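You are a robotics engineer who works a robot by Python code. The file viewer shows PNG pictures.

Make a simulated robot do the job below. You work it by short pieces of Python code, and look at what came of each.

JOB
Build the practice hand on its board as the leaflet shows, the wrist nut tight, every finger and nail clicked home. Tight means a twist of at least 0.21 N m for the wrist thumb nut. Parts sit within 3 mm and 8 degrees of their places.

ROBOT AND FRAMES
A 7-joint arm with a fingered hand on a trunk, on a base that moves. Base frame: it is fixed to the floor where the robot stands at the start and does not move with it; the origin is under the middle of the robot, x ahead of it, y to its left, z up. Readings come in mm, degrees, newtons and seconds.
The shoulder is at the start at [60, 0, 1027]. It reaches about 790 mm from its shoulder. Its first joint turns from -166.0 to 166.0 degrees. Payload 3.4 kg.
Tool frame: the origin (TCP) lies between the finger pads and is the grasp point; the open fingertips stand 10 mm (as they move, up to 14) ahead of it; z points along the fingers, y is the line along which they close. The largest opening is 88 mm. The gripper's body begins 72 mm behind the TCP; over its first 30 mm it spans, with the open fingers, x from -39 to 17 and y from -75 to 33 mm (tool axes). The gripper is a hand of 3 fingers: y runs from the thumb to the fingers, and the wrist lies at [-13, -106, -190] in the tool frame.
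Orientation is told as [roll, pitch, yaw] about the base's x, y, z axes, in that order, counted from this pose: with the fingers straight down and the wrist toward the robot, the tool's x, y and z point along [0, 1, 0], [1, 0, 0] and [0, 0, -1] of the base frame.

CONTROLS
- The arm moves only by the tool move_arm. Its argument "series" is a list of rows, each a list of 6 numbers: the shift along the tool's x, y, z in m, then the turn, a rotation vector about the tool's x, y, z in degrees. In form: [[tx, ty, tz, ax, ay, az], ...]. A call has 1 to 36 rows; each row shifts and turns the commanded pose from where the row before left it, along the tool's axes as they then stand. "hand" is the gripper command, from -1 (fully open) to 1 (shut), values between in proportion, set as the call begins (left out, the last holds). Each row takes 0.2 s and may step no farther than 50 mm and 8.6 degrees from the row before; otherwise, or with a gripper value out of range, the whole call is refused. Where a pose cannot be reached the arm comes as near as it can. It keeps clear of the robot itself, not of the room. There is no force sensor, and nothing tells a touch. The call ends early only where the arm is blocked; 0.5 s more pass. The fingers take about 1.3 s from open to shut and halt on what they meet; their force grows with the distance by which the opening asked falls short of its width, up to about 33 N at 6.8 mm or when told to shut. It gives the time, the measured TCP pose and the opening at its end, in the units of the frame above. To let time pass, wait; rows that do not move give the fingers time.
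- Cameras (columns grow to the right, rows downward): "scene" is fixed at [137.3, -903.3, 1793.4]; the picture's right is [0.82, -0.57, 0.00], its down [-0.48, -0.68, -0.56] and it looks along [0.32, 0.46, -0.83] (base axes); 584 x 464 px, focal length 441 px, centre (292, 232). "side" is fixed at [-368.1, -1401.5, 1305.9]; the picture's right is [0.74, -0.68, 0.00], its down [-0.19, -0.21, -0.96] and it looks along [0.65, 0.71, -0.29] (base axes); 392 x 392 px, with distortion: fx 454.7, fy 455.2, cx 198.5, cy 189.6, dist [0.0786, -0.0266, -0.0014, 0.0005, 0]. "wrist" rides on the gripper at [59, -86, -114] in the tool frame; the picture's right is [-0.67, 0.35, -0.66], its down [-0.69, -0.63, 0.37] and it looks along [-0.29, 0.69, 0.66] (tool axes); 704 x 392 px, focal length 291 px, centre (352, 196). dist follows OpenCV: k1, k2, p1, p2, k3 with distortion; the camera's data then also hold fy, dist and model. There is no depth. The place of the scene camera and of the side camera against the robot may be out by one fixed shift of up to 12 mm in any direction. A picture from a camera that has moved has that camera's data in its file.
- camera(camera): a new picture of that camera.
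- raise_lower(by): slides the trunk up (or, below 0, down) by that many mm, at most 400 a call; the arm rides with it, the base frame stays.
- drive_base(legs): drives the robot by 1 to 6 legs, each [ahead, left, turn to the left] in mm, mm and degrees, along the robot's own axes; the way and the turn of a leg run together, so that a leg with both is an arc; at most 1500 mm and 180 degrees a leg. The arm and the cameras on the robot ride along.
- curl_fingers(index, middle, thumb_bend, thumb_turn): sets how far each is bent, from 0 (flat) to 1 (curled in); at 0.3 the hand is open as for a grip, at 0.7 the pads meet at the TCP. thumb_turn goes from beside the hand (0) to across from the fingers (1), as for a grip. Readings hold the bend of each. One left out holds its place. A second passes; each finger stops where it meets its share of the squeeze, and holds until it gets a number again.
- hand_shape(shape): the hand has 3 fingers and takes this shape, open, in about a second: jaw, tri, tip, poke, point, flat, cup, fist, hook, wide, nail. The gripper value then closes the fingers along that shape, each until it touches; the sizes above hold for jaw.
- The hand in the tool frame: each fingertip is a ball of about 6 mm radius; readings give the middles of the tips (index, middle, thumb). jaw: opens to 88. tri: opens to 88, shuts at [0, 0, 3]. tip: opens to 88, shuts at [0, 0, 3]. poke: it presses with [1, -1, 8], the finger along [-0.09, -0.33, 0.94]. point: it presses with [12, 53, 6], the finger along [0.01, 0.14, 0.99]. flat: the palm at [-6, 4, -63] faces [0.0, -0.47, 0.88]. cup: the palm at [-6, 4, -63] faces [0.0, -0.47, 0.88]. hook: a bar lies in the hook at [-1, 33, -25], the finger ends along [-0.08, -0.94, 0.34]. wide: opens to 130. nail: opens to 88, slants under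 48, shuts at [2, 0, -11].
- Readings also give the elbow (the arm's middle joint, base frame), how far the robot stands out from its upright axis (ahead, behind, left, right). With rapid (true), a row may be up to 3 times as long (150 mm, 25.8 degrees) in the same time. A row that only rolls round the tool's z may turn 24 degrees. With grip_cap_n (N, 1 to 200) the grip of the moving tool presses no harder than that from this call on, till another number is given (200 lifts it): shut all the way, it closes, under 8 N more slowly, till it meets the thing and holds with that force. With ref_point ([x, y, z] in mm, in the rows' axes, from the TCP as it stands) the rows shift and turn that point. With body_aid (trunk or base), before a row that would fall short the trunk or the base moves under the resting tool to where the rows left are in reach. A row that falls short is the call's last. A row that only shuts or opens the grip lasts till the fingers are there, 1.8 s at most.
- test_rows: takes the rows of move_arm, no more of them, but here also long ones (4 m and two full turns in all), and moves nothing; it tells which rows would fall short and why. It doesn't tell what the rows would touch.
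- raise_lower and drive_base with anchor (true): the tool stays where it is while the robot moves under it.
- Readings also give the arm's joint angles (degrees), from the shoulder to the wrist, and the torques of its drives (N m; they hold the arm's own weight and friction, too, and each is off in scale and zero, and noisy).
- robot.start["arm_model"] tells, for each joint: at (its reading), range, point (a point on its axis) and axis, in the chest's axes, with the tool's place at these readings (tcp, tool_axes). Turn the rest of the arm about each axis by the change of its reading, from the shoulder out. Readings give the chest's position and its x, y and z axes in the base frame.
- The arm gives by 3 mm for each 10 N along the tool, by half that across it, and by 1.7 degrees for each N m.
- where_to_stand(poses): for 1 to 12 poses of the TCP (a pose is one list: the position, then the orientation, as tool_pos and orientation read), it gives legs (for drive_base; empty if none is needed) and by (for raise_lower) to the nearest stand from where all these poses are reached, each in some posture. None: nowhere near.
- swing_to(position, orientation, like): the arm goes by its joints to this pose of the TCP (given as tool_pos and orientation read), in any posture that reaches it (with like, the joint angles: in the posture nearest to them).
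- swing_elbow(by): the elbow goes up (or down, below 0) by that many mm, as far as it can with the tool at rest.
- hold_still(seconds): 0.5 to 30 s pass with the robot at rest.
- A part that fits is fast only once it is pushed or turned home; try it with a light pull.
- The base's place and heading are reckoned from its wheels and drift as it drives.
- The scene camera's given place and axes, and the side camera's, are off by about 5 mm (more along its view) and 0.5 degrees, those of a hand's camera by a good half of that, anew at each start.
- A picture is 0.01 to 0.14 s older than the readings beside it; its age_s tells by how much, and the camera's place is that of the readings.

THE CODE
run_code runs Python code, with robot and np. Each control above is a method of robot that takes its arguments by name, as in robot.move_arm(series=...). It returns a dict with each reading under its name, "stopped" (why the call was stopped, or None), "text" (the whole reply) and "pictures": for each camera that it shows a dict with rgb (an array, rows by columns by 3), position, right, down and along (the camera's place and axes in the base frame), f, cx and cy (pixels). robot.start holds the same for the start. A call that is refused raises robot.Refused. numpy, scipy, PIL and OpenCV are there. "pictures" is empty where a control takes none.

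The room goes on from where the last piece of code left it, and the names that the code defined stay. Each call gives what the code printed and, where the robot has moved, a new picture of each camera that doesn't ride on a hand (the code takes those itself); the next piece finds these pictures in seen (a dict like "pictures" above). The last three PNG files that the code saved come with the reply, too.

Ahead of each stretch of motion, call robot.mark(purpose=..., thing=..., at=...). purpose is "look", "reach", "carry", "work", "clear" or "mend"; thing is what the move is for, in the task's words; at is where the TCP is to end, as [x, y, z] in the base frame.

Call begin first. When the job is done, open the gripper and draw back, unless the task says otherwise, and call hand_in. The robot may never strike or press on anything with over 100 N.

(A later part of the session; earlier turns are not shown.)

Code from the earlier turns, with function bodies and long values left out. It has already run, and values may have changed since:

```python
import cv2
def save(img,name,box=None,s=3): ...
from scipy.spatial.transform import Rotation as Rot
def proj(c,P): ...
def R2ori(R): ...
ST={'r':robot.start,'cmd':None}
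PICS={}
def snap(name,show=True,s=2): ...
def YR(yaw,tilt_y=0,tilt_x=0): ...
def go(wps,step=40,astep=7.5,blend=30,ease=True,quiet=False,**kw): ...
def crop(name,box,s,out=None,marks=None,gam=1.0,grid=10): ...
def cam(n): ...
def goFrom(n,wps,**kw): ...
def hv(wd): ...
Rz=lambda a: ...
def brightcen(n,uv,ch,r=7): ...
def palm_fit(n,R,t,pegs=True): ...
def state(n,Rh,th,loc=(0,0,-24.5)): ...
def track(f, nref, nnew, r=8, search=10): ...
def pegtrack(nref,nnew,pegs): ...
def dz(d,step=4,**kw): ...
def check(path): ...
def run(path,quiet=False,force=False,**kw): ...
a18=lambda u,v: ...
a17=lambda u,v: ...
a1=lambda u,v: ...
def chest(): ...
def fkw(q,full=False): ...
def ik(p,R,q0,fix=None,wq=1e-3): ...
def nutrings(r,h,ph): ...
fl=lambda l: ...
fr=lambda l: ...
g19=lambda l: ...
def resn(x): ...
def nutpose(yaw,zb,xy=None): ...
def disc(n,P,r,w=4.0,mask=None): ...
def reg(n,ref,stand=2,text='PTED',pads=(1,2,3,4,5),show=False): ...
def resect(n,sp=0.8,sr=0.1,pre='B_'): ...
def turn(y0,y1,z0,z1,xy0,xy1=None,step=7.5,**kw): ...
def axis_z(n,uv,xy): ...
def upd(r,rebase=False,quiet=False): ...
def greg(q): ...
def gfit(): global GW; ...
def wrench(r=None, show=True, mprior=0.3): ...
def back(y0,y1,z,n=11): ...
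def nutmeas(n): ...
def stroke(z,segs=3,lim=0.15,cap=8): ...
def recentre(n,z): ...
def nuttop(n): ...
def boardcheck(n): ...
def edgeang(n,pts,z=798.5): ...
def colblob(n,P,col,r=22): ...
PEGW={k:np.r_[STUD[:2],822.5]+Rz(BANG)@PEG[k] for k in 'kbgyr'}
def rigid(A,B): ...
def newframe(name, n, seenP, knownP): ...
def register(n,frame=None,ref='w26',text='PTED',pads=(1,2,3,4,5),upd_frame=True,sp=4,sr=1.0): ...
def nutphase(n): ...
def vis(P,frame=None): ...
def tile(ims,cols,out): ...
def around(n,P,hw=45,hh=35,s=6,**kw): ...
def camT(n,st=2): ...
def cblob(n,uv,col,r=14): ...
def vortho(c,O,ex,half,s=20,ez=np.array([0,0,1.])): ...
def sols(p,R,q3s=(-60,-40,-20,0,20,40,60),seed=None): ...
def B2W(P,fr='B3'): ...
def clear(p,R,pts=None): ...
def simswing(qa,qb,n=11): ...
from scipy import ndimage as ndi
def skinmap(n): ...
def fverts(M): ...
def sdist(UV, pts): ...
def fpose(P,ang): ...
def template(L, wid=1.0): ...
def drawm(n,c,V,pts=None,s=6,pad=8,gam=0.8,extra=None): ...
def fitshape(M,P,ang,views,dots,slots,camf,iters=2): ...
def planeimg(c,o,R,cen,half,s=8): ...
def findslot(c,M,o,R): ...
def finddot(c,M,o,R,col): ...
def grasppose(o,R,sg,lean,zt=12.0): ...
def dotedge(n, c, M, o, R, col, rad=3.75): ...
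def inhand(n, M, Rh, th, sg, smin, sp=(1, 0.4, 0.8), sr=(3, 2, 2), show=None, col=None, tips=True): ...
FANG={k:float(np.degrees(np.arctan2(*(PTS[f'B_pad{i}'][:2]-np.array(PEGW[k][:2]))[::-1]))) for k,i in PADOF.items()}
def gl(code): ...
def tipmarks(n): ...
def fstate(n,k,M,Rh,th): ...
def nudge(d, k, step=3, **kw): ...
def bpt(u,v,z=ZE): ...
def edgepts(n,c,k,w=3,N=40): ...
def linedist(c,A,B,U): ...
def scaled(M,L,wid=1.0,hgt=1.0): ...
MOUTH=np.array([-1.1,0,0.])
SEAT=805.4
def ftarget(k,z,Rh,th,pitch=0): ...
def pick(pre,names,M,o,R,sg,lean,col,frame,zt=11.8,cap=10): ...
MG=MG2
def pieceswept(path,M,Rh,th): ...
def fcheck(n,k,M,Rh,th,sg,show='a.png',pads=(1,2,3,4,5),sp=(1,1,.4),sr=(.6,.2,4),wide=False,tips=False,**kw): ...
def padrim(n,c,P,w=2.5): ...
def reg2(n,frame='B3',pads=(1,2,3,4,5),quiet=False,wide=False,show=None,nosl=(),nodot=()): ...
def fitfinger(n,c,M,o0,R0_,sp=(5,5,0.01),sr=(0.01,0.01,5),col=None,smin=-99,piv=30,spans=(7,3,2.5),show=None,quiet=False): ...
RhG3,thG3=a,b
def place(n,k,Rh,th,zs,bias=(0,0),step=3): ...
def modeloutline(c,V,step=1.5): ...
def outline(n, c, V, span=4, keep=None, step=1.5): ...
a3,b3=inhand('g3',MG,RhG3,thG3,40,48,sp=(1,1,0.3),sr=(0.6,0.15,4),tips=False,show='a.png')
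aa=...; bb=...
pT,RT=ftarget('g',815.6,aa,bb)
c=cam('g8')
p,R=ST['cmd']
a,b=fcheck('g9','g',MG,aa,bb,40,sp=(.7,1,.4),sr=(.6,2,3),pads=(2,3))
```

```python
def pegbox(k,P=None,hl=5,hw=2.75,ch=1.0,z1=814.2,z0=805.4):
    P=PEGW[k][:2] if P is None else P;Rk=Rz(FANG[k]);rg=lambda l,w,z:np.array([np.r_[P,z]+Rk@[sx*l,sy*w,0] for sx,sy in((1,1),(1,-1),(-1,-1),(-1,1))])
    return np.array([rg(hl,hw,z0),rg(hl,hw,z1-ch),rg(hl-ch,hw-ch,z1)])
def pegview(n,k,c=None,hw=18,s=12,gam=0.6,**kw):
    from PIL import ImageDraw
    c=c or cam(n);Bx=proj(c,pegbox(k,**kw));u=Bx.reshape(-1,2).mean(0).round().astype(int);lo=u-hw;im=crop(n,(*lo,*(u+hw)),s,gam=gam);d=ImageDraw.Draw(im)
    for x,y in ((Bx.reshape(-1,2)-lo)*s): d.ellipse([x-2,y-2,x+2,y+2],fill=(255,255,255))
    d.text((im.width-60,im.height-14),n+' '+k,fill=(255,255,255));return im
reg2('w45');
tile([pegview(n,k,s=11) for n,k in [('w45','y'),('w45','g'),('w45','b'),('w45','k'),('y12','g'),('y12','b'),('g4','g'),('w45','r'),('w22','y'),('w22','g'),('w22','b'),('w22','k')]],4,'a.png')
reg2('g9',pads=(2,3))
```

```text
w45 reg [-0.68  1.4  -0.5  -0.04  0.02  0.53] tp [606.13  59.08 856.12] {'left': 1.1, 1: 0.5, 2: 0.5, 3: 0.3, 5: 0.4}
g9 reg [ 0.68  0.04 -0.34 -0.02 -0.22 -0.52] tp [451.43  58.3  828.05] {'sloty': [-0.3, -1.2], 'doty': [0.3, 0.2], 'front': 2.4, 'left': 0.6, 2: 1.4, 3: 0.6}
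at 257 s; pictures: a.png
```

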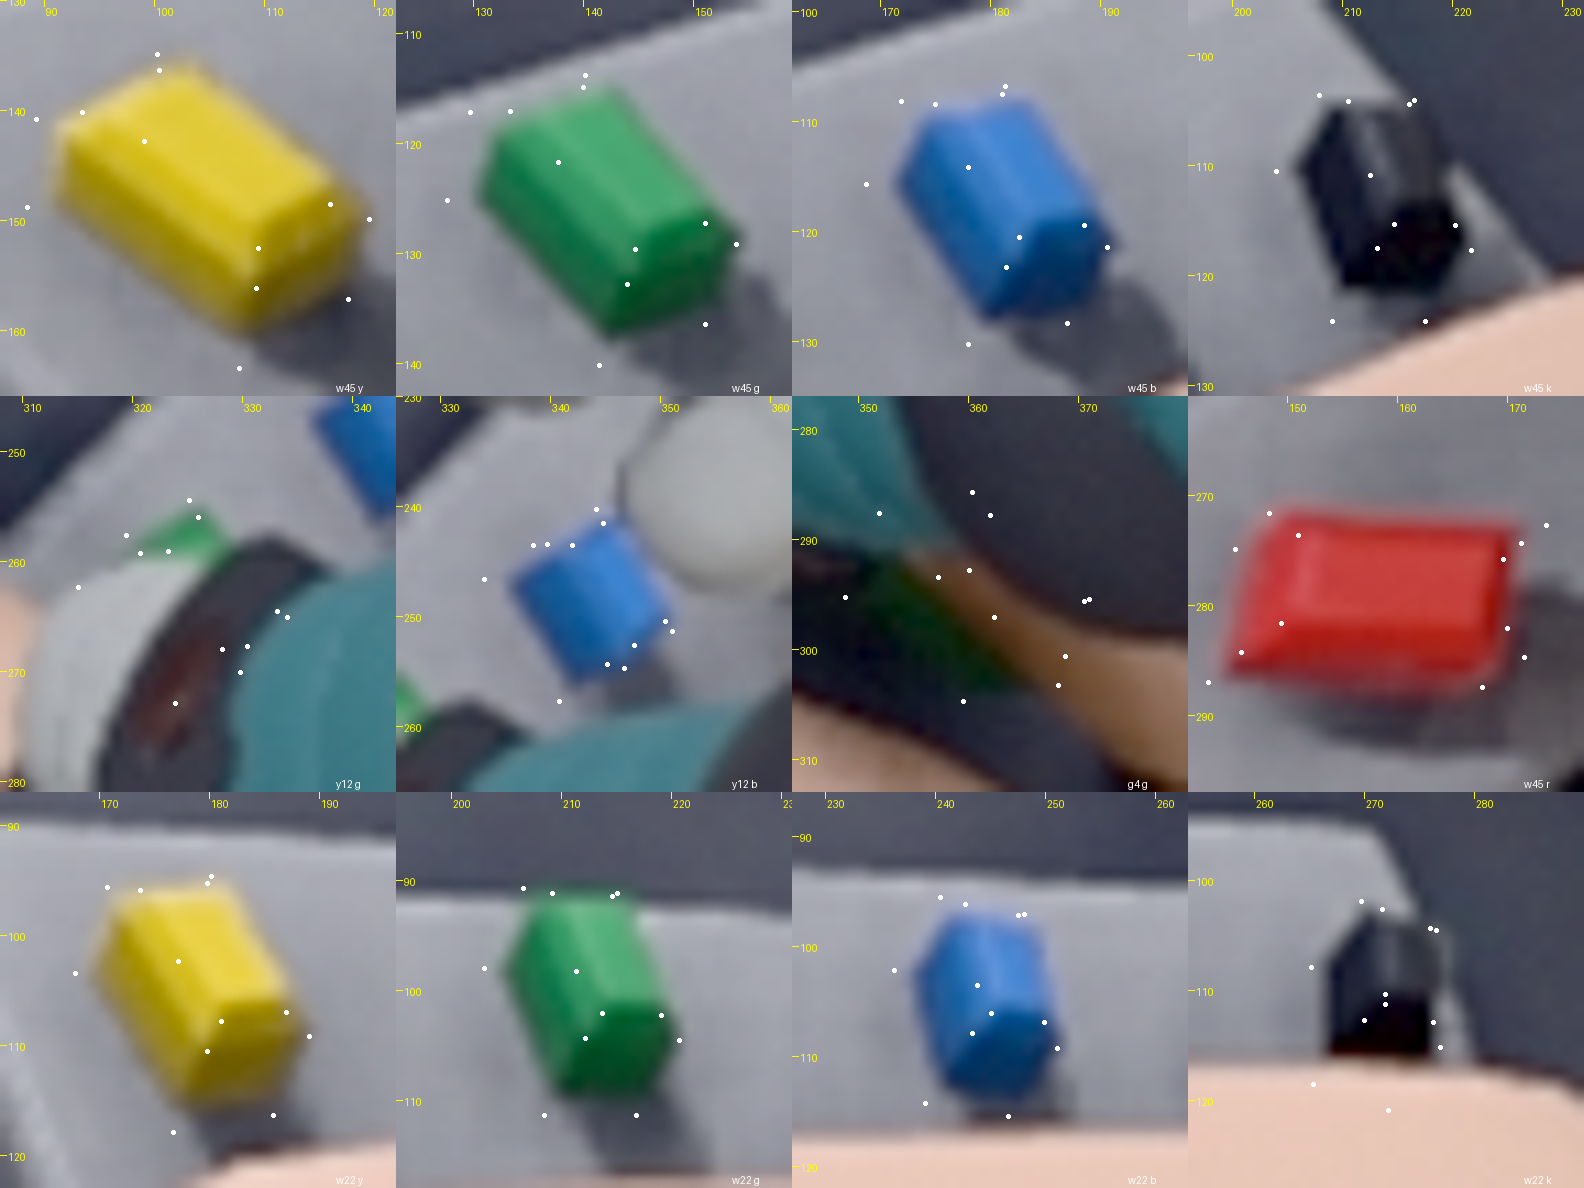

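```python
fstate('g9','g',MG,a,b)
pT,RT=ftarget('g',814.6,a,b,pitch=-1.5);pT=pT+Rz(FANG['g'])@[0,-0.8,0]
goFrom('g9',[(pT,RT)],step=2,astep=1.5,blend=1)
a,b=fcheck('g10','g',MG,a,b,40,sp=(.7,1,.3),sr=(.6,1.5,2),pads=(2,3))
tile([crop(n,(240,170,420,350),4.2,gam=0.6) for n in ['g9','g10']],2,'b.png')
```

```text
g9 mouth off peg (along,left,z) [  1.54  -0.1  813.14] rpy [ 0.01 -4.28  2.39] slot z 830.5
t 257.9 pos [457.9, 56.3, 827.1] ori [4.1, 0.7, 83.0] w 13.5 stop None | cmd [452.4  60.6 827.6] [ 3.6  0.6 85.7]
   q [9.2, 18.1, 25.0, 131.6, -124.5, -34.1, 64.9] tq [0.17, -6.83, 0.94, -3.54, 0.22, -0.2, -0.03] chest [121.1, -129.5, 1023.3]
g10 reg [-0.74  0.58 -0.09 -0.01 -0.1   0.17] tp [453.74  60.66 827.76] {'sloty': [0.2, -0.5], 'doty': [0.1, 0.4], 'front': 1.4, 'left': 0.3, 2: 2.1, 3: 1.1}
g10 in hand: dx [-0.02  0.05  0.04 -0.07 -1.59  0.21  0.02] N 107 rms 0.29 slot True | origin [-39.62   0.3   11.51] axis at grip [0.47 0.47 2.9 ] rpy [-0.69  0.55 -0.4 ]
g10 mouth off peg (along,left,z) [ -0.93  -1.18 813.45] rpy [-0.04 -3.43  0.31] slot z 829.8
   F [0.4 0.4 0.1] Mz -0.02 +- 0.06 resid [ 0.57 -0.16  0.35  0.09  0.21  0.02 -0.03]
   tips [[4.9, 13.0, 3.4], [-9.4, 12.6, 3.1], [0.3, -11.4, 2.5]]
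at 258 s; pictures: scene, side, a.png, b.png
```

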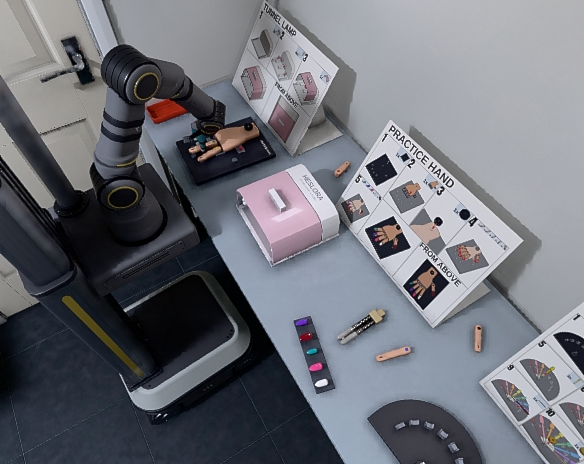

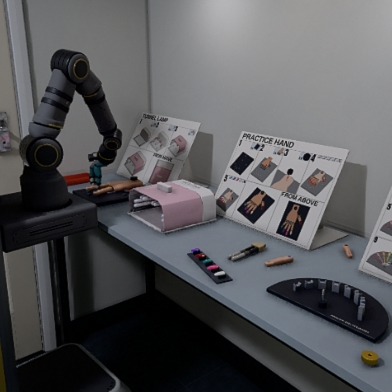

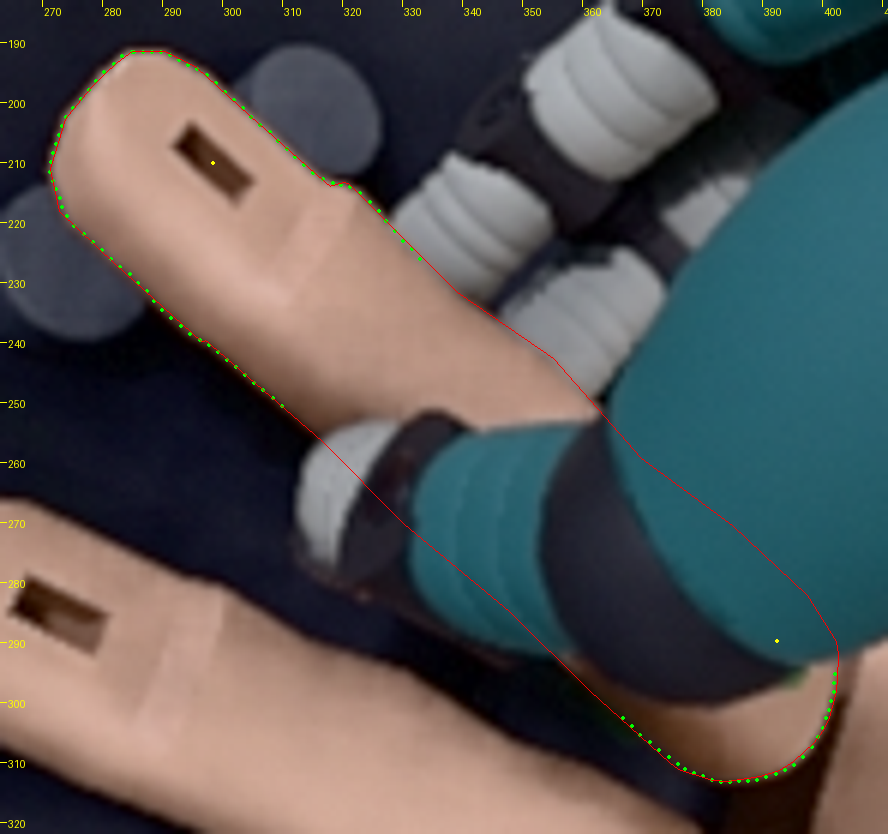

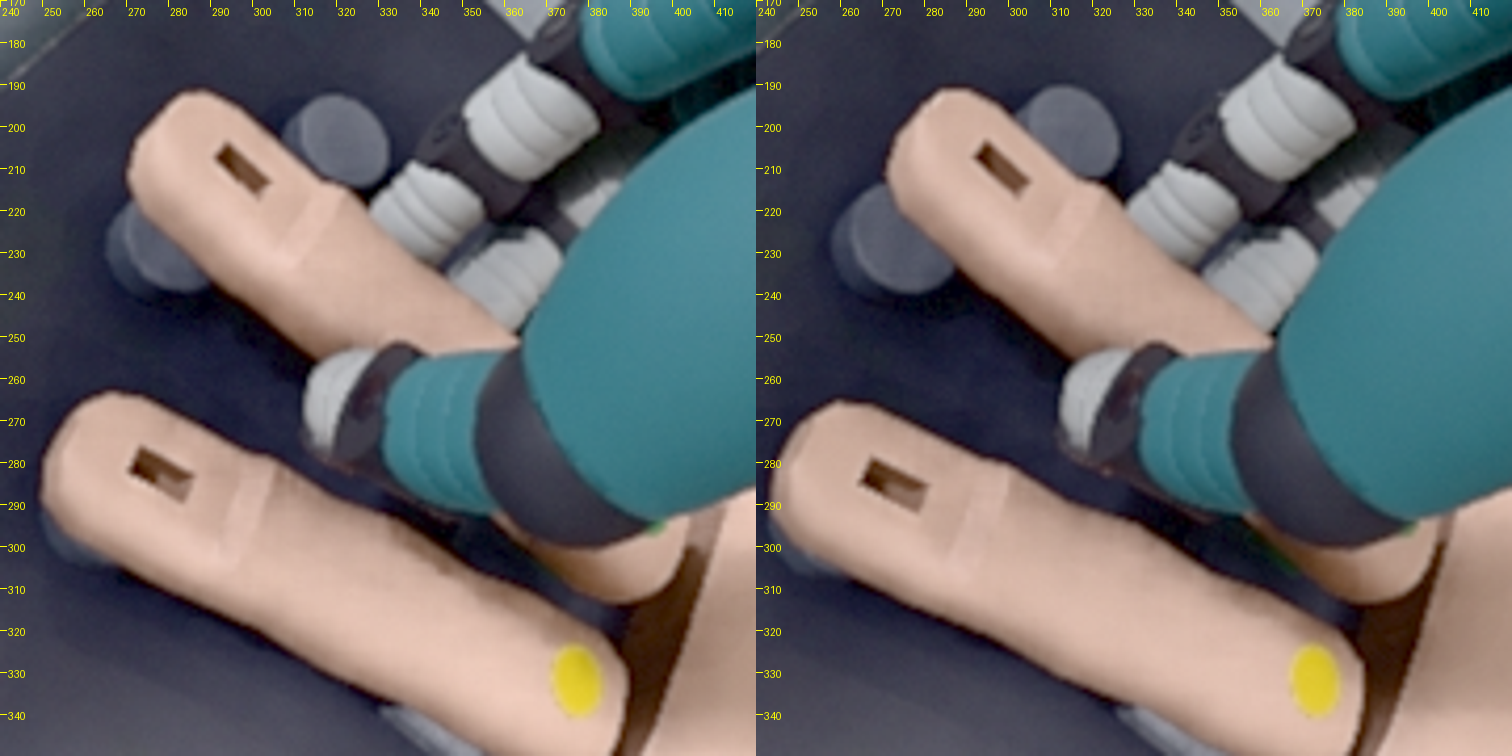

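```python
p,R=ST['cmd'];Rk=Rz(FANG['g']);dR=Rk@Rot.from_euler('y',1.5,degrees=True).as_matrix()@Rk.T;m=np.r_[PEGW['g'][:2],813.5]
p1=m+dR@(p-m)+Rk@[0.6,0.6,0];R1=dR@R
run([(p1+[0,0,0.3],R1),(p1+[0,0,-1],R1),(p1+[0,0,-2.3],R1),(p1+[0,0,-3.5],R1)])
a,b=fcheck('g11','g',MG,a,b,40,sp=(.7,1,.3),sr=(.6,2.5,2),pads=(2,3))
tile([crop(n,(240,170,420,350),4.2,gam=0.6) for n in ['g10','g11']],2,'b.png')
```

```text
t 259.1 pos [457.0, 55.0, 824.0] ori [2.6, 0.2, 83.0] w 13.6 stop None | cmd [451.4  60.1 823. ] [ 2.1  0.6 85.7]
   q [10.1, 18.0, 26.0, 133.3, -121.3, -32.2, 60.8] tq [0.01, -6.06, 0.5, -3.4, 0.18, -0.28, -0.04] chest [121.1, -129.5, 1023.3]
g11 reg [-0.04  0.55 -0.36 -0.04 -0.2  -0.08] tp [452.35  60.24 823.57] {'sloty': [-0.1, -0.8], 'doty': [0.3, 0.4], 'front': 2.6, 'left': 0.3, 2: 1.8, 3: 0.9}
g11 in hand: dx [-0.16  0.19  0.06 -0.21  1.39 -0.43  0.04] N 108 rms 0.31 slot True | origin [-39.98  -0.18  10.48] axis at grip [0.3  0.28 2.84] rpy [-0.92  1.94 -0.86]
g11 mouth off peg (along,left,z) [ -0.37  -0.16 811.42] rpy [-0.66 -0.45 -0.27] slot z 824.2
   F [ 0.3  0.3 -0.4] Mz 0.01 +- 0.06 resid [ 0.41  0.48 -0.1   0.14  0.17 -0.06 -0.04]
   tips [[5.3, 12.1, 3.1], [-10.6, 12.9, 2.5], [-0.2, -12.4, 1.7]]
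at 259 s; pictures: scene, side, a.png, b.png
```

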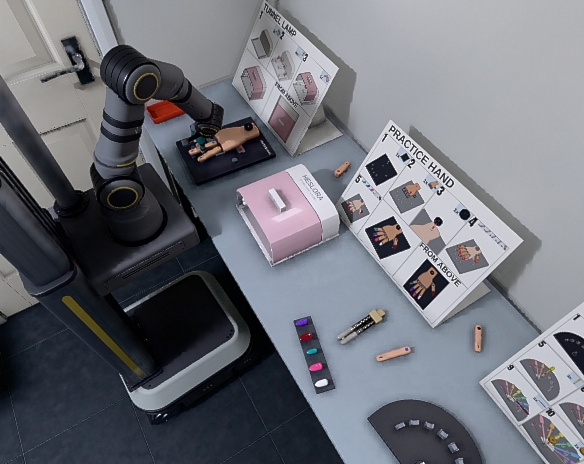

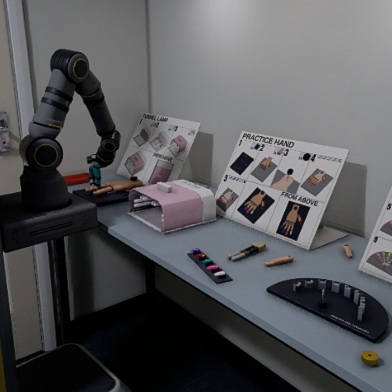

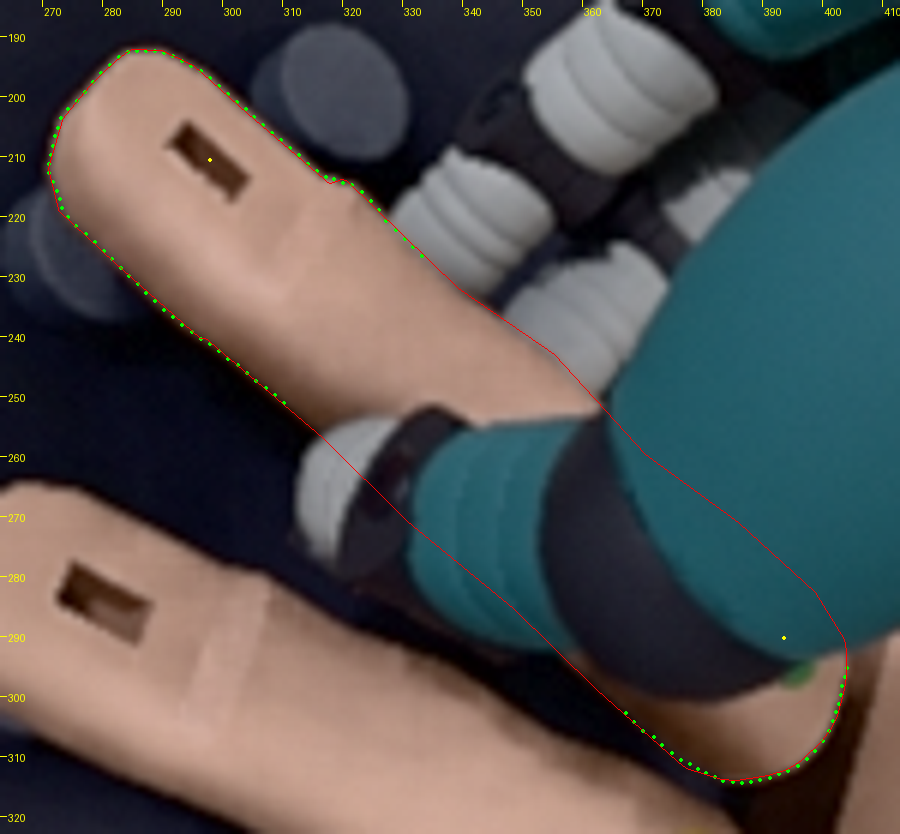

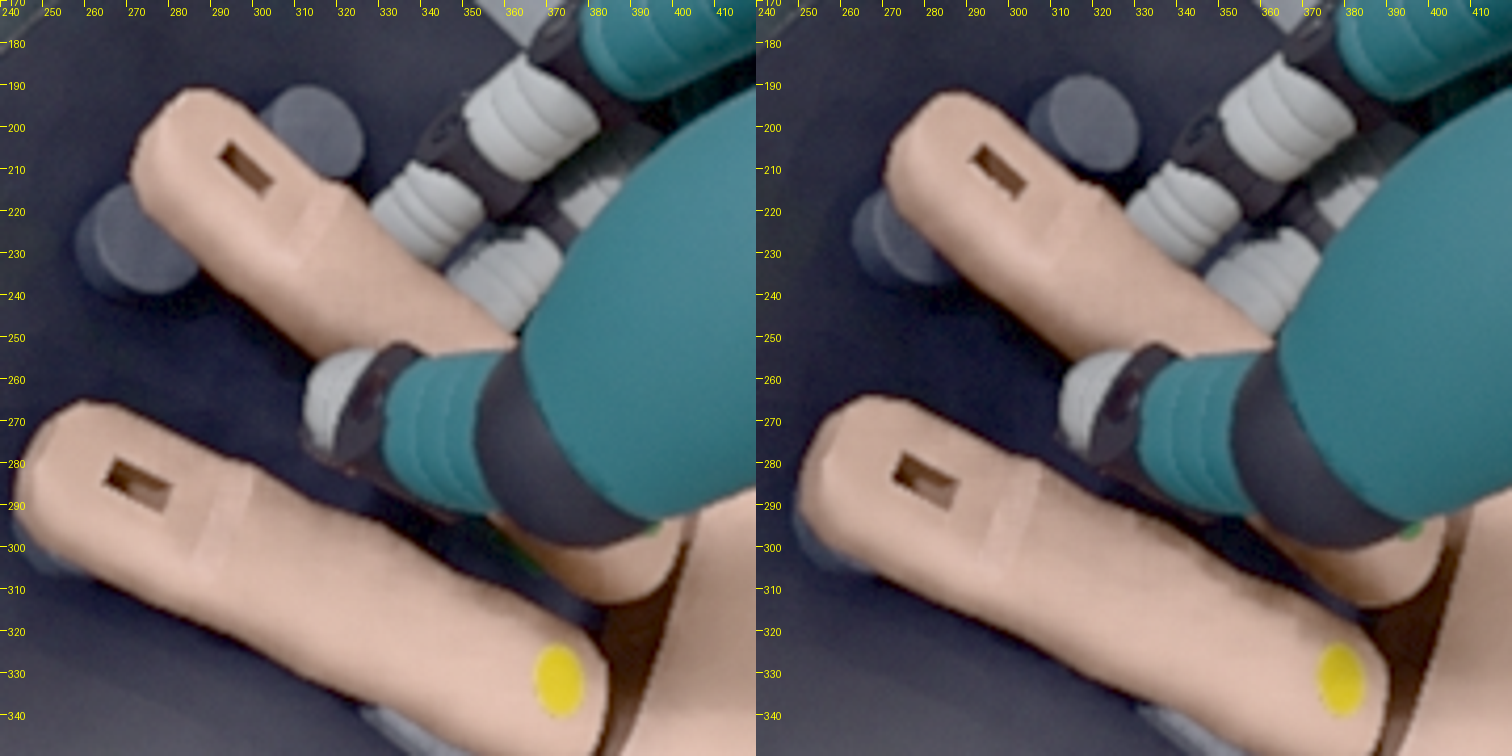

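```python
nudge([0.3,-0.1,-3],'g',step=1.5)
a,b=fcheck('g12','g',MG,a,b,40,sp=(.7,1,.3),sr=(.6,2.5,2),pads=(2,3))
tile([crop(n,(240,170,420,350),4.2,gam=0.6) for n in ['g11','g12']],2,'b.png')
```

```text
t 260.4 pos [454.9, 55.4, 820.5] ori [2.6, 0.2, 83.0] w 13.7 stop None | cmd [451.1  60.2 820. ] [ 2.1  0.6 85.7]
   q [12.4, 18.9, 28.5, 133.5, -121.7, -31.0, 60.6] tq [-0.26, -6.29, 1.41, -2.55, 0.17, -0.48, 0.03] chest [121.3, -129.5, 1023.1]
g12 reg [ 0.3  -0.61 -0.28 -0.05 -0.18 -0.09] tp [451.62  60.65 820.18] {'sloty': [-0.1, -0.6], 'doty': [0.4, 0.4], 'front': 1.7, 'left': 0.3, 2: 1.7}
g12 in hand: dx [-0.29  0.12  0.07 -0.33  2.39  0.27 -0.01] N 110 rms 0.34 slot True | origin [-40.54  -0.1    8.71] axis at grip [0.02 0.15 2.76] rpy [-1.24  4.33 -0.63]
g12 mouth off peg (along,left,z) [ -0.25  -0.53 809.81] rpy [-0.95  1.94 -0.11] slot z 819.7
   F [-1.2  0.8 -0.4] Mz -0.04 +- 0.06 resid [ 0.14  0.21  0.7   0.93  0.16 -0.26  0.03]
   tips [[5.3, 12.1, 3.1], [-10.2, 13.6, 1.5], [-0.2, -12.4, 1.7]]
at 260 s; pictures: scene, side, a.png, b.png
```

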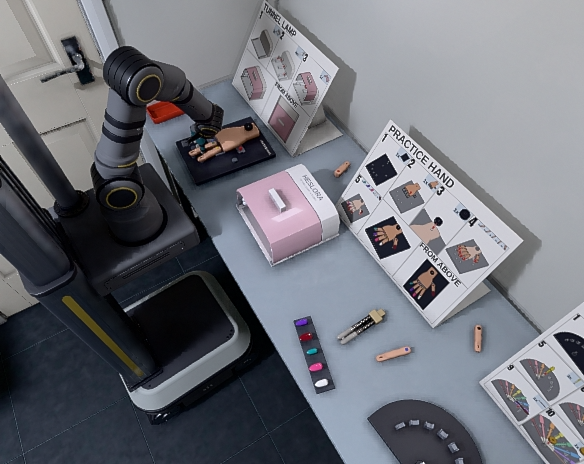

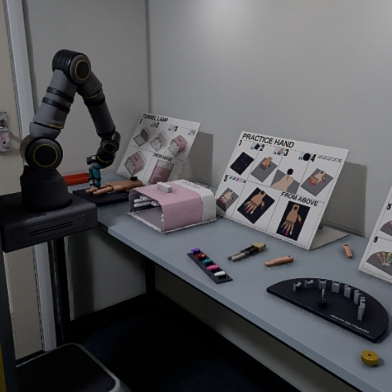

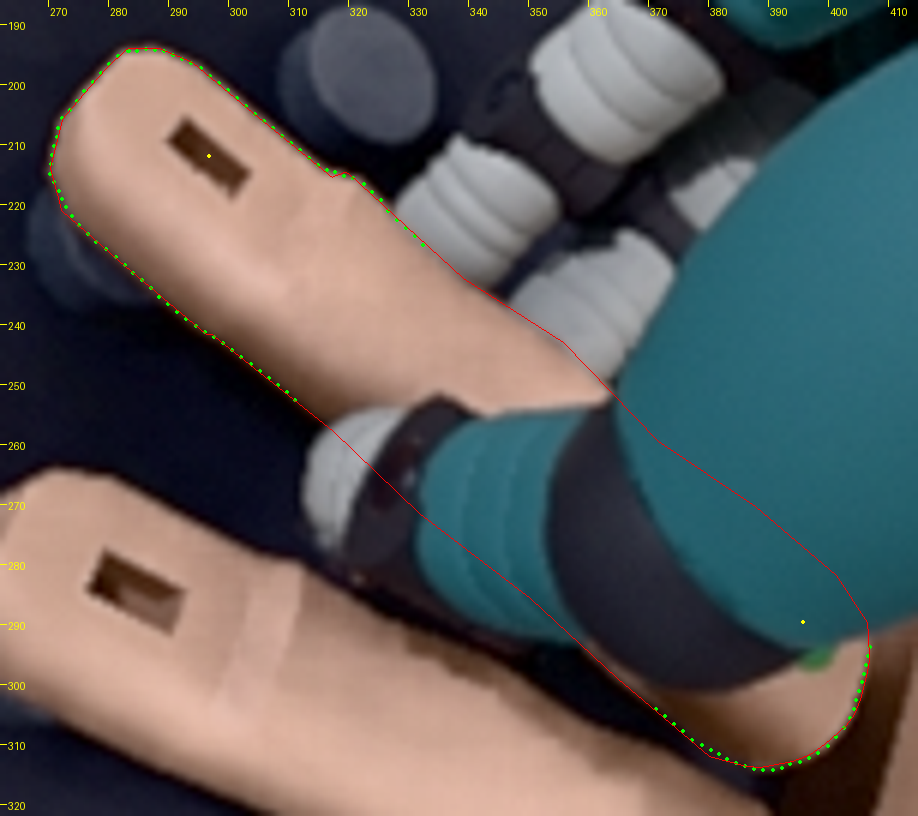

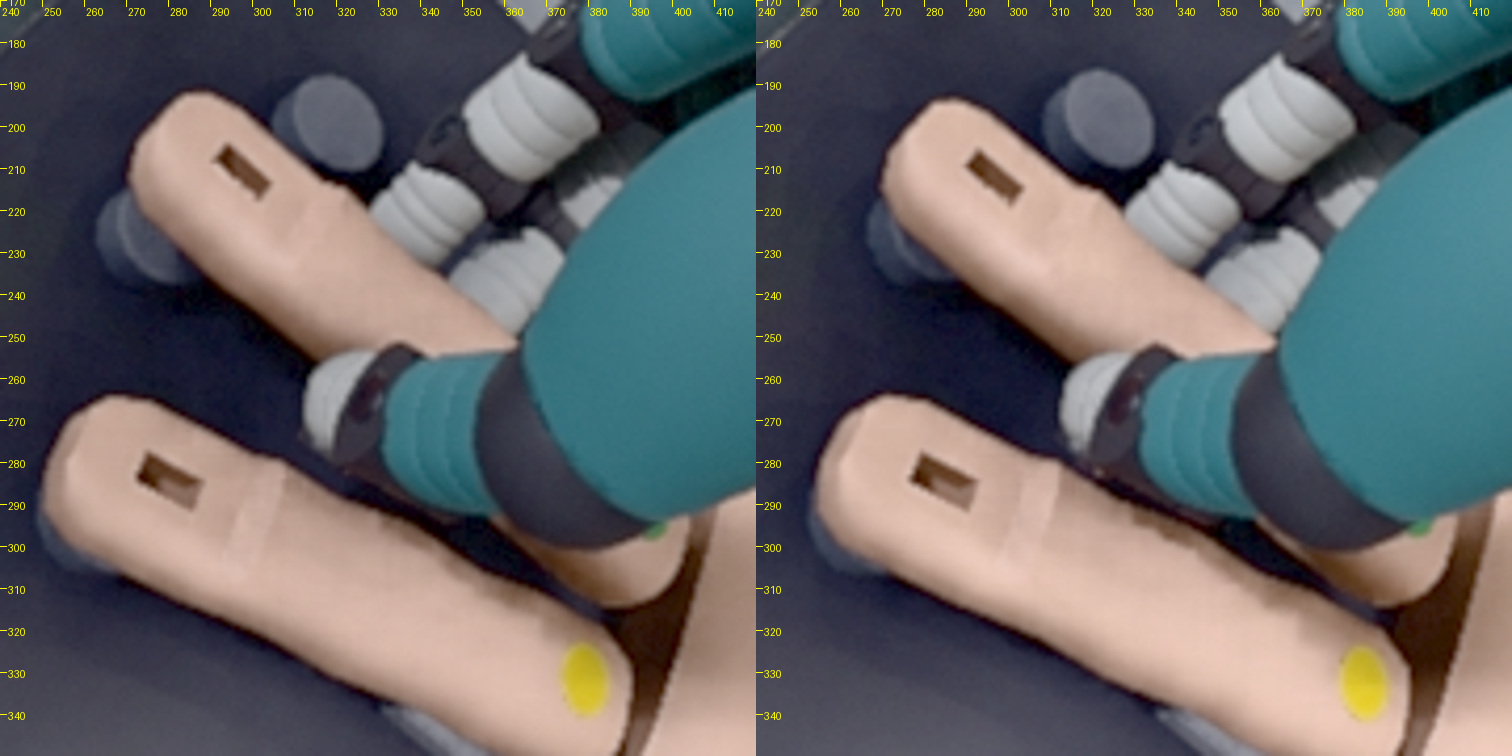

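```python
def presspose(k,z,s=3): return np.r_[PEGW[k][:2],z]+Rz(FANG[k])@[s+1.1,-0.2,0],YR(FANG[k]-90)
def releasepress(n,k,zp=827,zt=842,open_w=19.5,cap=16):
    robot.mark(purpose='work',thing={'g':'middle','b':'ring','k':'little','r':'thumb'}[k]+' finger',at=[float(x) for x in B2W(presspose(k,831)[0])])
    c=cam(n);p,R=c['tp'].copy(),c['tR'].copy();ST['cmd']=(p,R);pp,Rp=presspose(k,zt)
    p1=np.r_[p[:2],zt-3]+Rz(FANG[k])@[-2,0,0]
    run([(p+[0,0,0.5],R),(p+[0,0,4],R),(p+[0,0,12],R),(p1,R)],hand=hv(open_w))
    go([(p1+Rz(FANG[k])@[-8,0,3],R),(pp,Rp),(pp+[0,0,-5],Rp)],step=16,blend=6,hand=1,grip_cap_n=cap)
    snap(n+'p',False);reg2(n+'p',pads=(1,2,3))
    goFrom(n+'p',[presspose(k,zp)],step=3,blend=1.5)
releasepress('g12','g')
snap('g13',False);reg2('g13',pads=(1,2,3));wrench();print(ST['r']['fingertips'])
def seatfit(n,k,M,z0=SEAT,smin=15,show=None):
    Rw=Rz(FANG[k]);o,R,inf=fitfinger(n,cam(n),M,np.r_[PEGW[k][:2],z0]-Rw@MOUTH,Rw,sp=(1,0.25,3),sr=(0.3,4,0.4),smin=smin,piv=0,col=k,show=show);return o,R
seatfit('g12p','g',MG,808);seatfit('g13','g',MG,show='a.png')
tile([crop(n,(180,120,420,330),3.4,gam=0.7) for n in ['g12p','g13']],2,'b.png')
```

```text
t 262.2 pos [456.2, 54.3, 837.8] ori [2.6, 0.3, 83.0] w 20.0 stop None | cmd [453.6  60.5 839. ] [ 2.4  0.3 85.5]
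   q [11.8, 14.9, 27.8, 133.4, -123.8, -34.2, 64.6] tq [0.02, -6.45, 0.71, -3.54, 0.27, -0.25, -0.05] chest [121.1, -129.5, 1023.1]
t 263.6 pos [493.2, 48.9, 837.7] ori [0.3, 0.3, 82.5] w 0.0 stop None | cmd [488.4  57.3 837. ] [ 0.  0. 85.]
   q [11.0, 19.0, 25.5, 127.3, -127.1, -33.6, 65.6] tq [-0.14, -7.33, 0.95, -3.69, 0.29, -0.1, -0.06] chest [121.1, -129.5, 1023.1]
g12p reg [-1.4   0.67 -0.8  -0.06 -0.13  0.29] tp [487.79  57.03 836.71] {'sloty': [-0.1, -0.7], 'doty': [0.3, 1.2], 'front': 1.7, 'left': 0.0, 1: 0.8, 2: 0.6}
t 265.4 pos [490.6, 50.9, 830.0] ori [0.0, -0.2, 82.5] w 0.0 stop None | cmd [488.4  57.3 827. ] [ 0.  0. 85.]
   q [11.5, 20.5, 26.0, 127.7, -125.2, -32.3, 62.7] tq [0.36, -5.42, -0.16, -2.06, -0.22, 0.66, -0.17] chest [121.6, -129.9, 1022.6]
g13 reg [ 2.19 -0.33 -0.77 -0.06 -0.15  0.06] tp [487.46  58.37 829.92] {'sloty': [-0.1, -0.9], 'doty': [0.3, 1.2], 'front': 1.7, 'left': 0.0, 1: 0.7, 2: 0.6}
   F [ 1.8  0.1 -9.1] Mz -0.02 +- 0.06 resid [ 0.76  1.73 -0.87  1.71 -0.23  0.86 -0.16]
[[6.3, 1.2, 3.0], [-8.7, 0.9, 1.7], [-1.4, 2.1, 1.4]]
g12p fit dx [-0.32 -1.23 -2.71 -0.04 -0.54  0.59 -0.28] N 166 rms 0.42 slot [-0.19 -0.27] dot [] | o [491.68  58.08 805.29] rpy [ -0.04  -0.54 175.63]
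g13 fit dx [-0.37 -1.08 -0.28 -0.04 -0.37  0.46 -0.21] N 169 rms 0.40 slot [-0.14 -0.2 ] dot [] | o [491.75  57.93 805.12] rpy [ -0.04  -0.37 175.51]
at 265 s; pictures: scene, side, a.png, b.png
```

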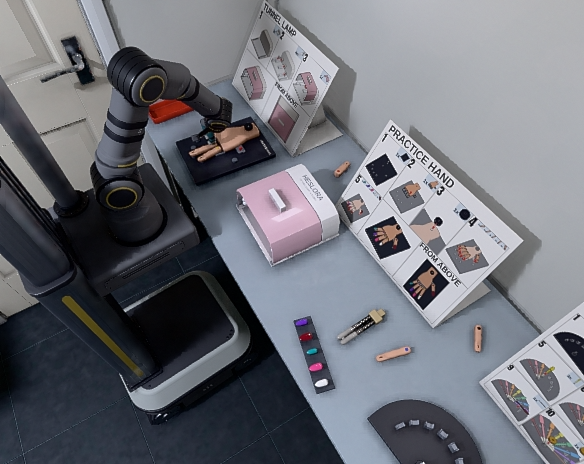

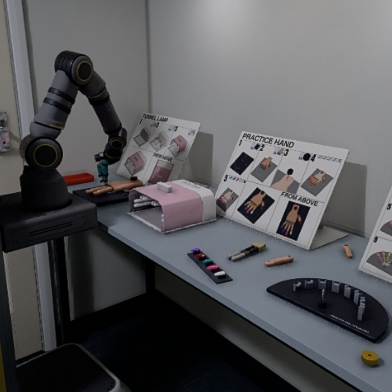

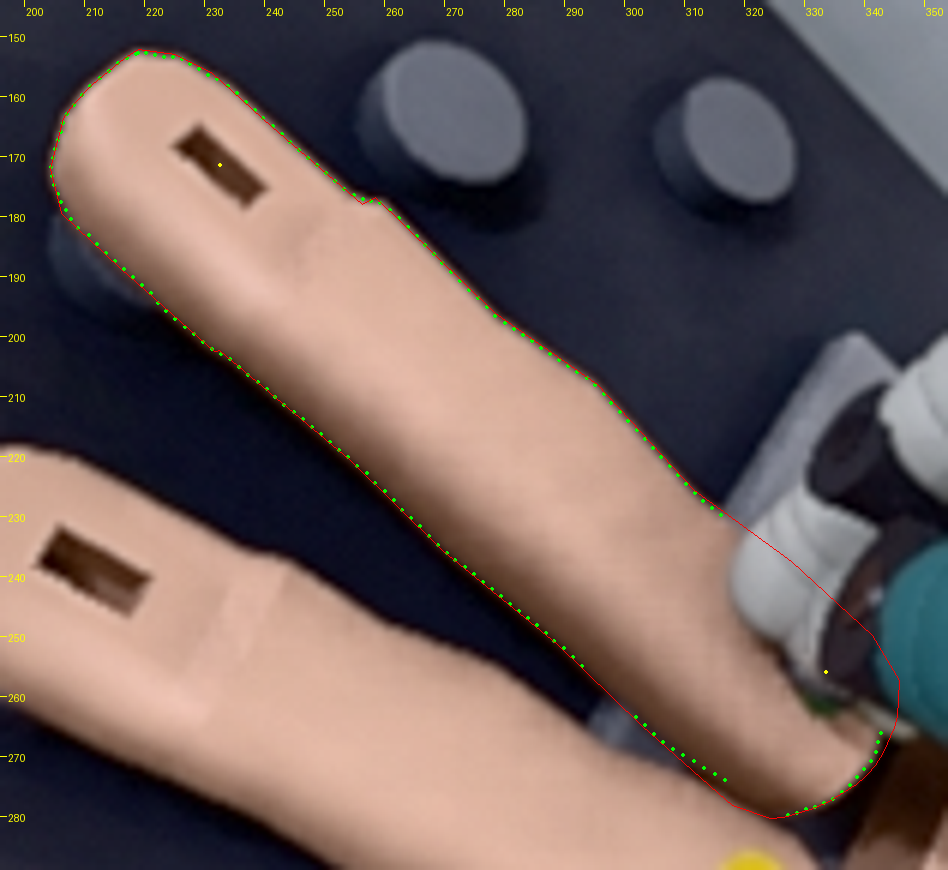

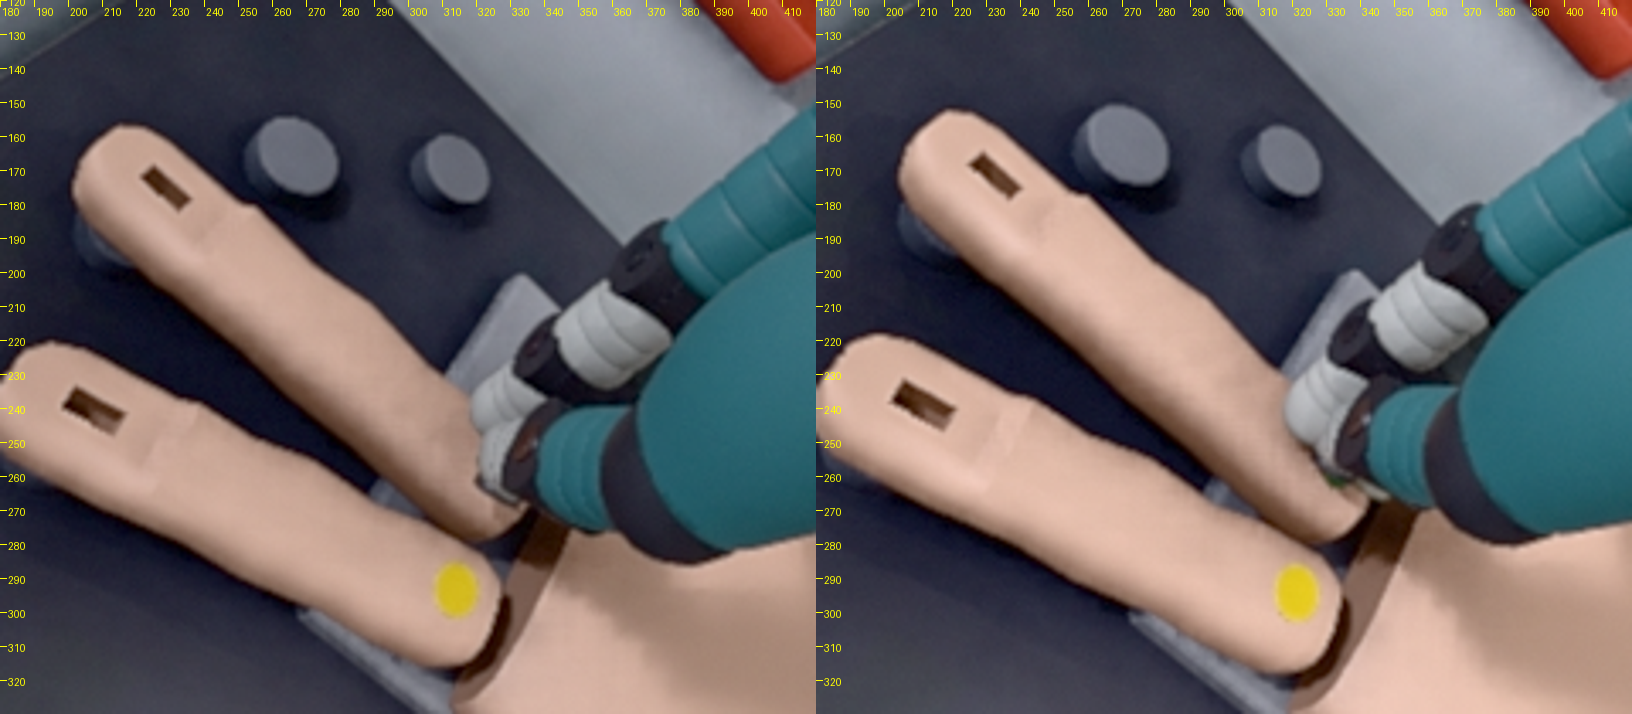

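```python
nudge([0,0,-2.4],'g',step=1.5)
snap('g14',False);reg2('g14',pads=(1,2,3));wrench();print(ST['r']['fingertips'])
oS,RS=seatfit('g14','g',MG,show='a.png')
tile([crop(n,(270,200,380,320),7,gam=0.7) for n in ['g13','g14']],2,'b.png')
```

```text
t 266.3 pos [491.0, 52.1, 830.0] ori [0.1, -0.2, 82.5] w 0.0 stop None | cmd [488.4  57.3 824.6] [ 0.  0. 85.]
   q [11.3, 20.7, 26.0, 127.5, -125.2, -32.2, 62.8] tq [0.31, -3.86, -0.24, -1.34, -0.41, 1.1, -0.23] chest [121.1, -130.2, 1022.6]
g14 reg [-1.13  0.67 -0.58 -0.05 -0.16  0.02] tp [487.05  59.17 829.57] {'sloty': [-0.1, -0.7], 'doty': [0.3, 1.3], 'front': 1.9, 'left': 0.0, 1: 0.6, 2: 0.9}
   F [  3.1   1.4 -15.3] Mz -0.02 +- 0.06 resid [ 0.71  3.35 -0.96  2.42 -0.42  1.31 -0.22]
[[4.8, -0.1, 2.0], [-8.7, 0.9, 1.7], [-1.8, 1.8, 1.5]]
g14 fit dx [-0.36 -1.33 -0.54 -0.05 -0.5   0.59 -0.2 ] N 168 rms 0.43 slot [-0.15 -0.27] dot [] | o [491.73  58.18 804.86] rpy [ -0.05  -0.5  175.64]
at 266 s; pictures: scene, side, a.png, b.png
```

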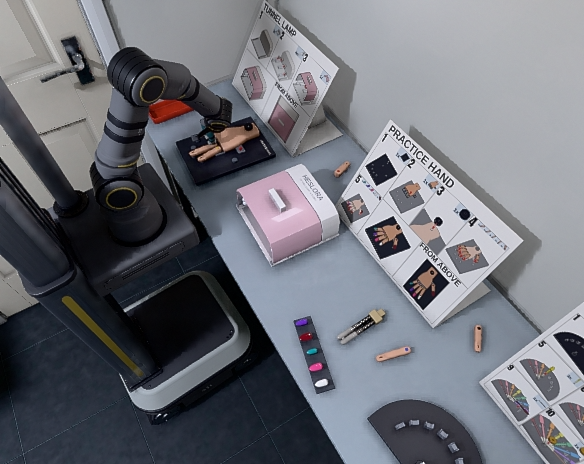

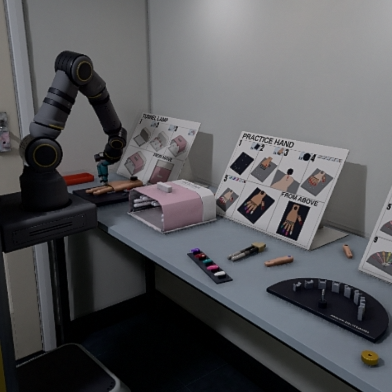

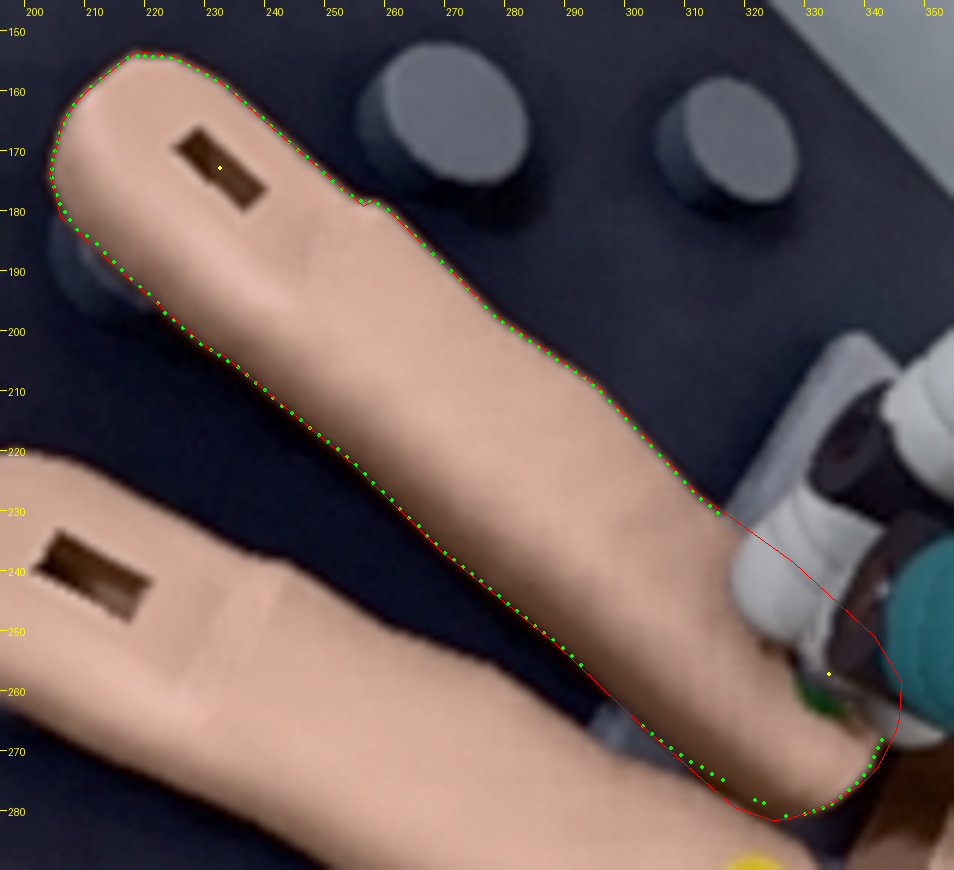

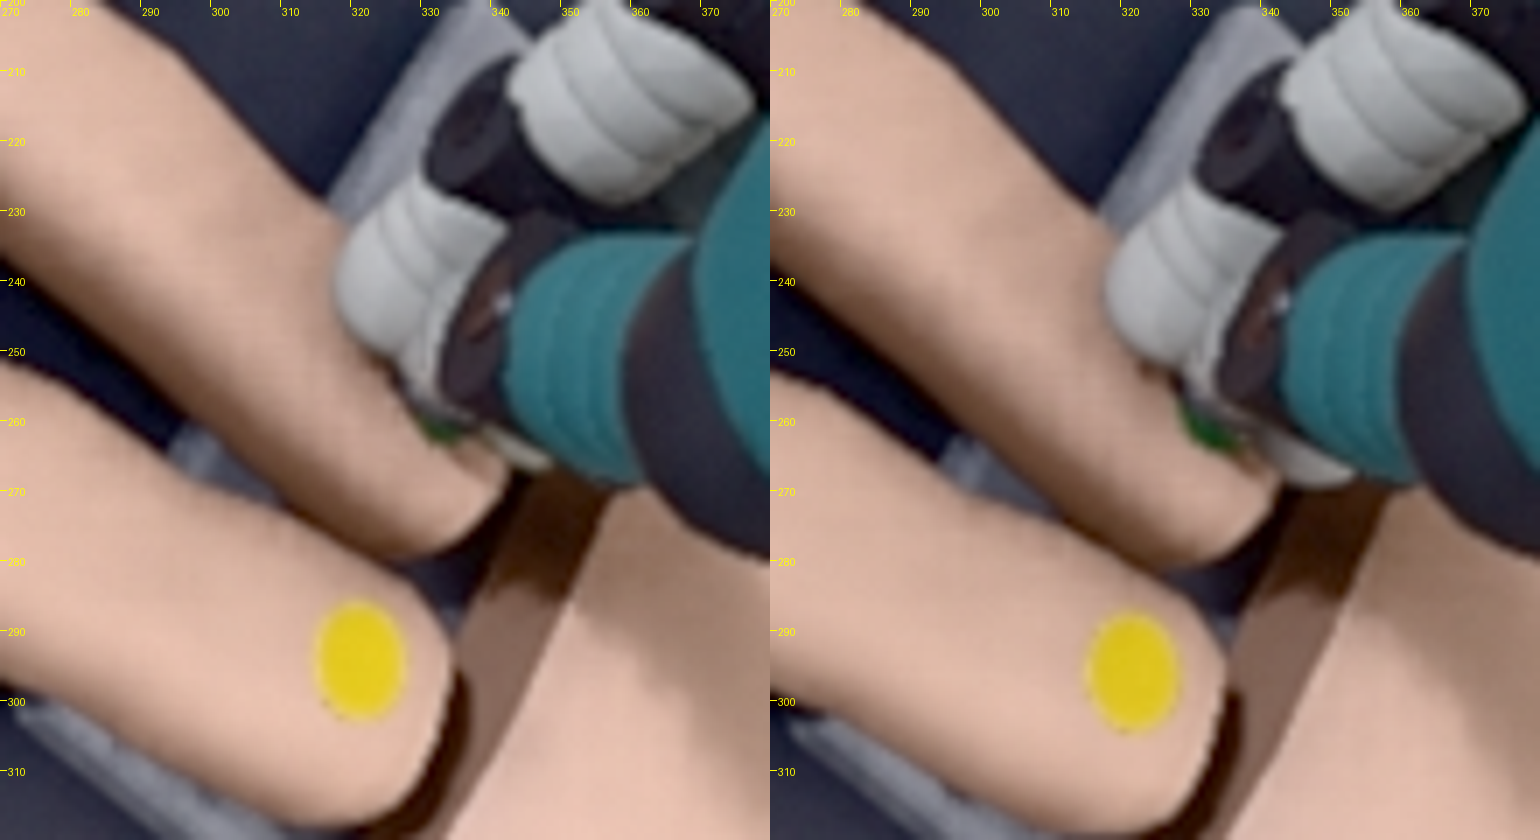

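```python
Rk=Rz(FANG['g']);pt=lambda s,z,l=-0.6:np.r_[PEGW['g'][:2],z]+Rk@[s+1.1,l,0];Rg=YR(FANG['g']-90)
robot.mark(purpose='work',thing='middle finger (light pull)',at=[float(x) for x in B2W(pt(68,816))])
c=cam('g14');ST['cmd']=(c['tp']+[0,0,-4.6],c['tR'].copy())
go([(c['tp']+[0,0,8],c['tR'])],step=7,blend=3)
go([(pt(30,839),Rg),(pt(68,838),Rg),(pt(68,831),Rg)],step=22,blend=6,hand=hv(23))
snap('g15',False);reg2('g15',pads=(1,2))
o15,R15=seatfit('g15','g',MG,smin=45,show='a.png');save(PICS['g15']['rgb'],'b.png',(200,140,480,380),4)
```

```text
t 267.2 pos [493.0, 52.0, 836.4] ori [0.0, 0.0, 82.5] w 0.0 stop None | cmd [487.   59.2 837.6] [-0.1 -0.2 85.4]
   q [10.9, 19.3, 25.4, 127.2, -126.3, -33.4, 64.7] tq [-0.31, -7.21, 0.61, -4.21, 0.15, -0.24, 0.03] chest [121.6, -129.9, 1023.7]
t 268.5 pos [430.8, 59.7, 831.1] ori [-0.1, 0.0, 82.0] w 21.9 stop None | cmd [423.6  63.3 831. ] [ 0.  0. 85.]
   q [11.8, 10.6, 30.4, 141.1, -112.0, -29.9, 54.9] tq [-0.58, -4.73, 0.56, -3.47, 0.2, -0.18, -0.03] chest [121.4, -129.9, 1023.8]
g15 reg [ 1.54 -0.48  0.06  0.   -0.29 -0.56] tp [427.7   63.64 831.72] {'sloty': [-0.3, -0.6], 'doty': [0.5, 0.2], 'front': 3.0, 'left': 1.8, 2: 2.0}
g15 fit dx [ 0.09 -0.02  0.54 -0.16 -1.11  0.25 -0.41] N 95 rms 0.36 slot [ 0.06 -0.22] dot [ 0.01 -0.12] | o [491.08  56.94 805.94] rpy [ -0.16  -1.11 175.3 ]
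at 268 s; pictures: scene, side, a.png, b.png
```

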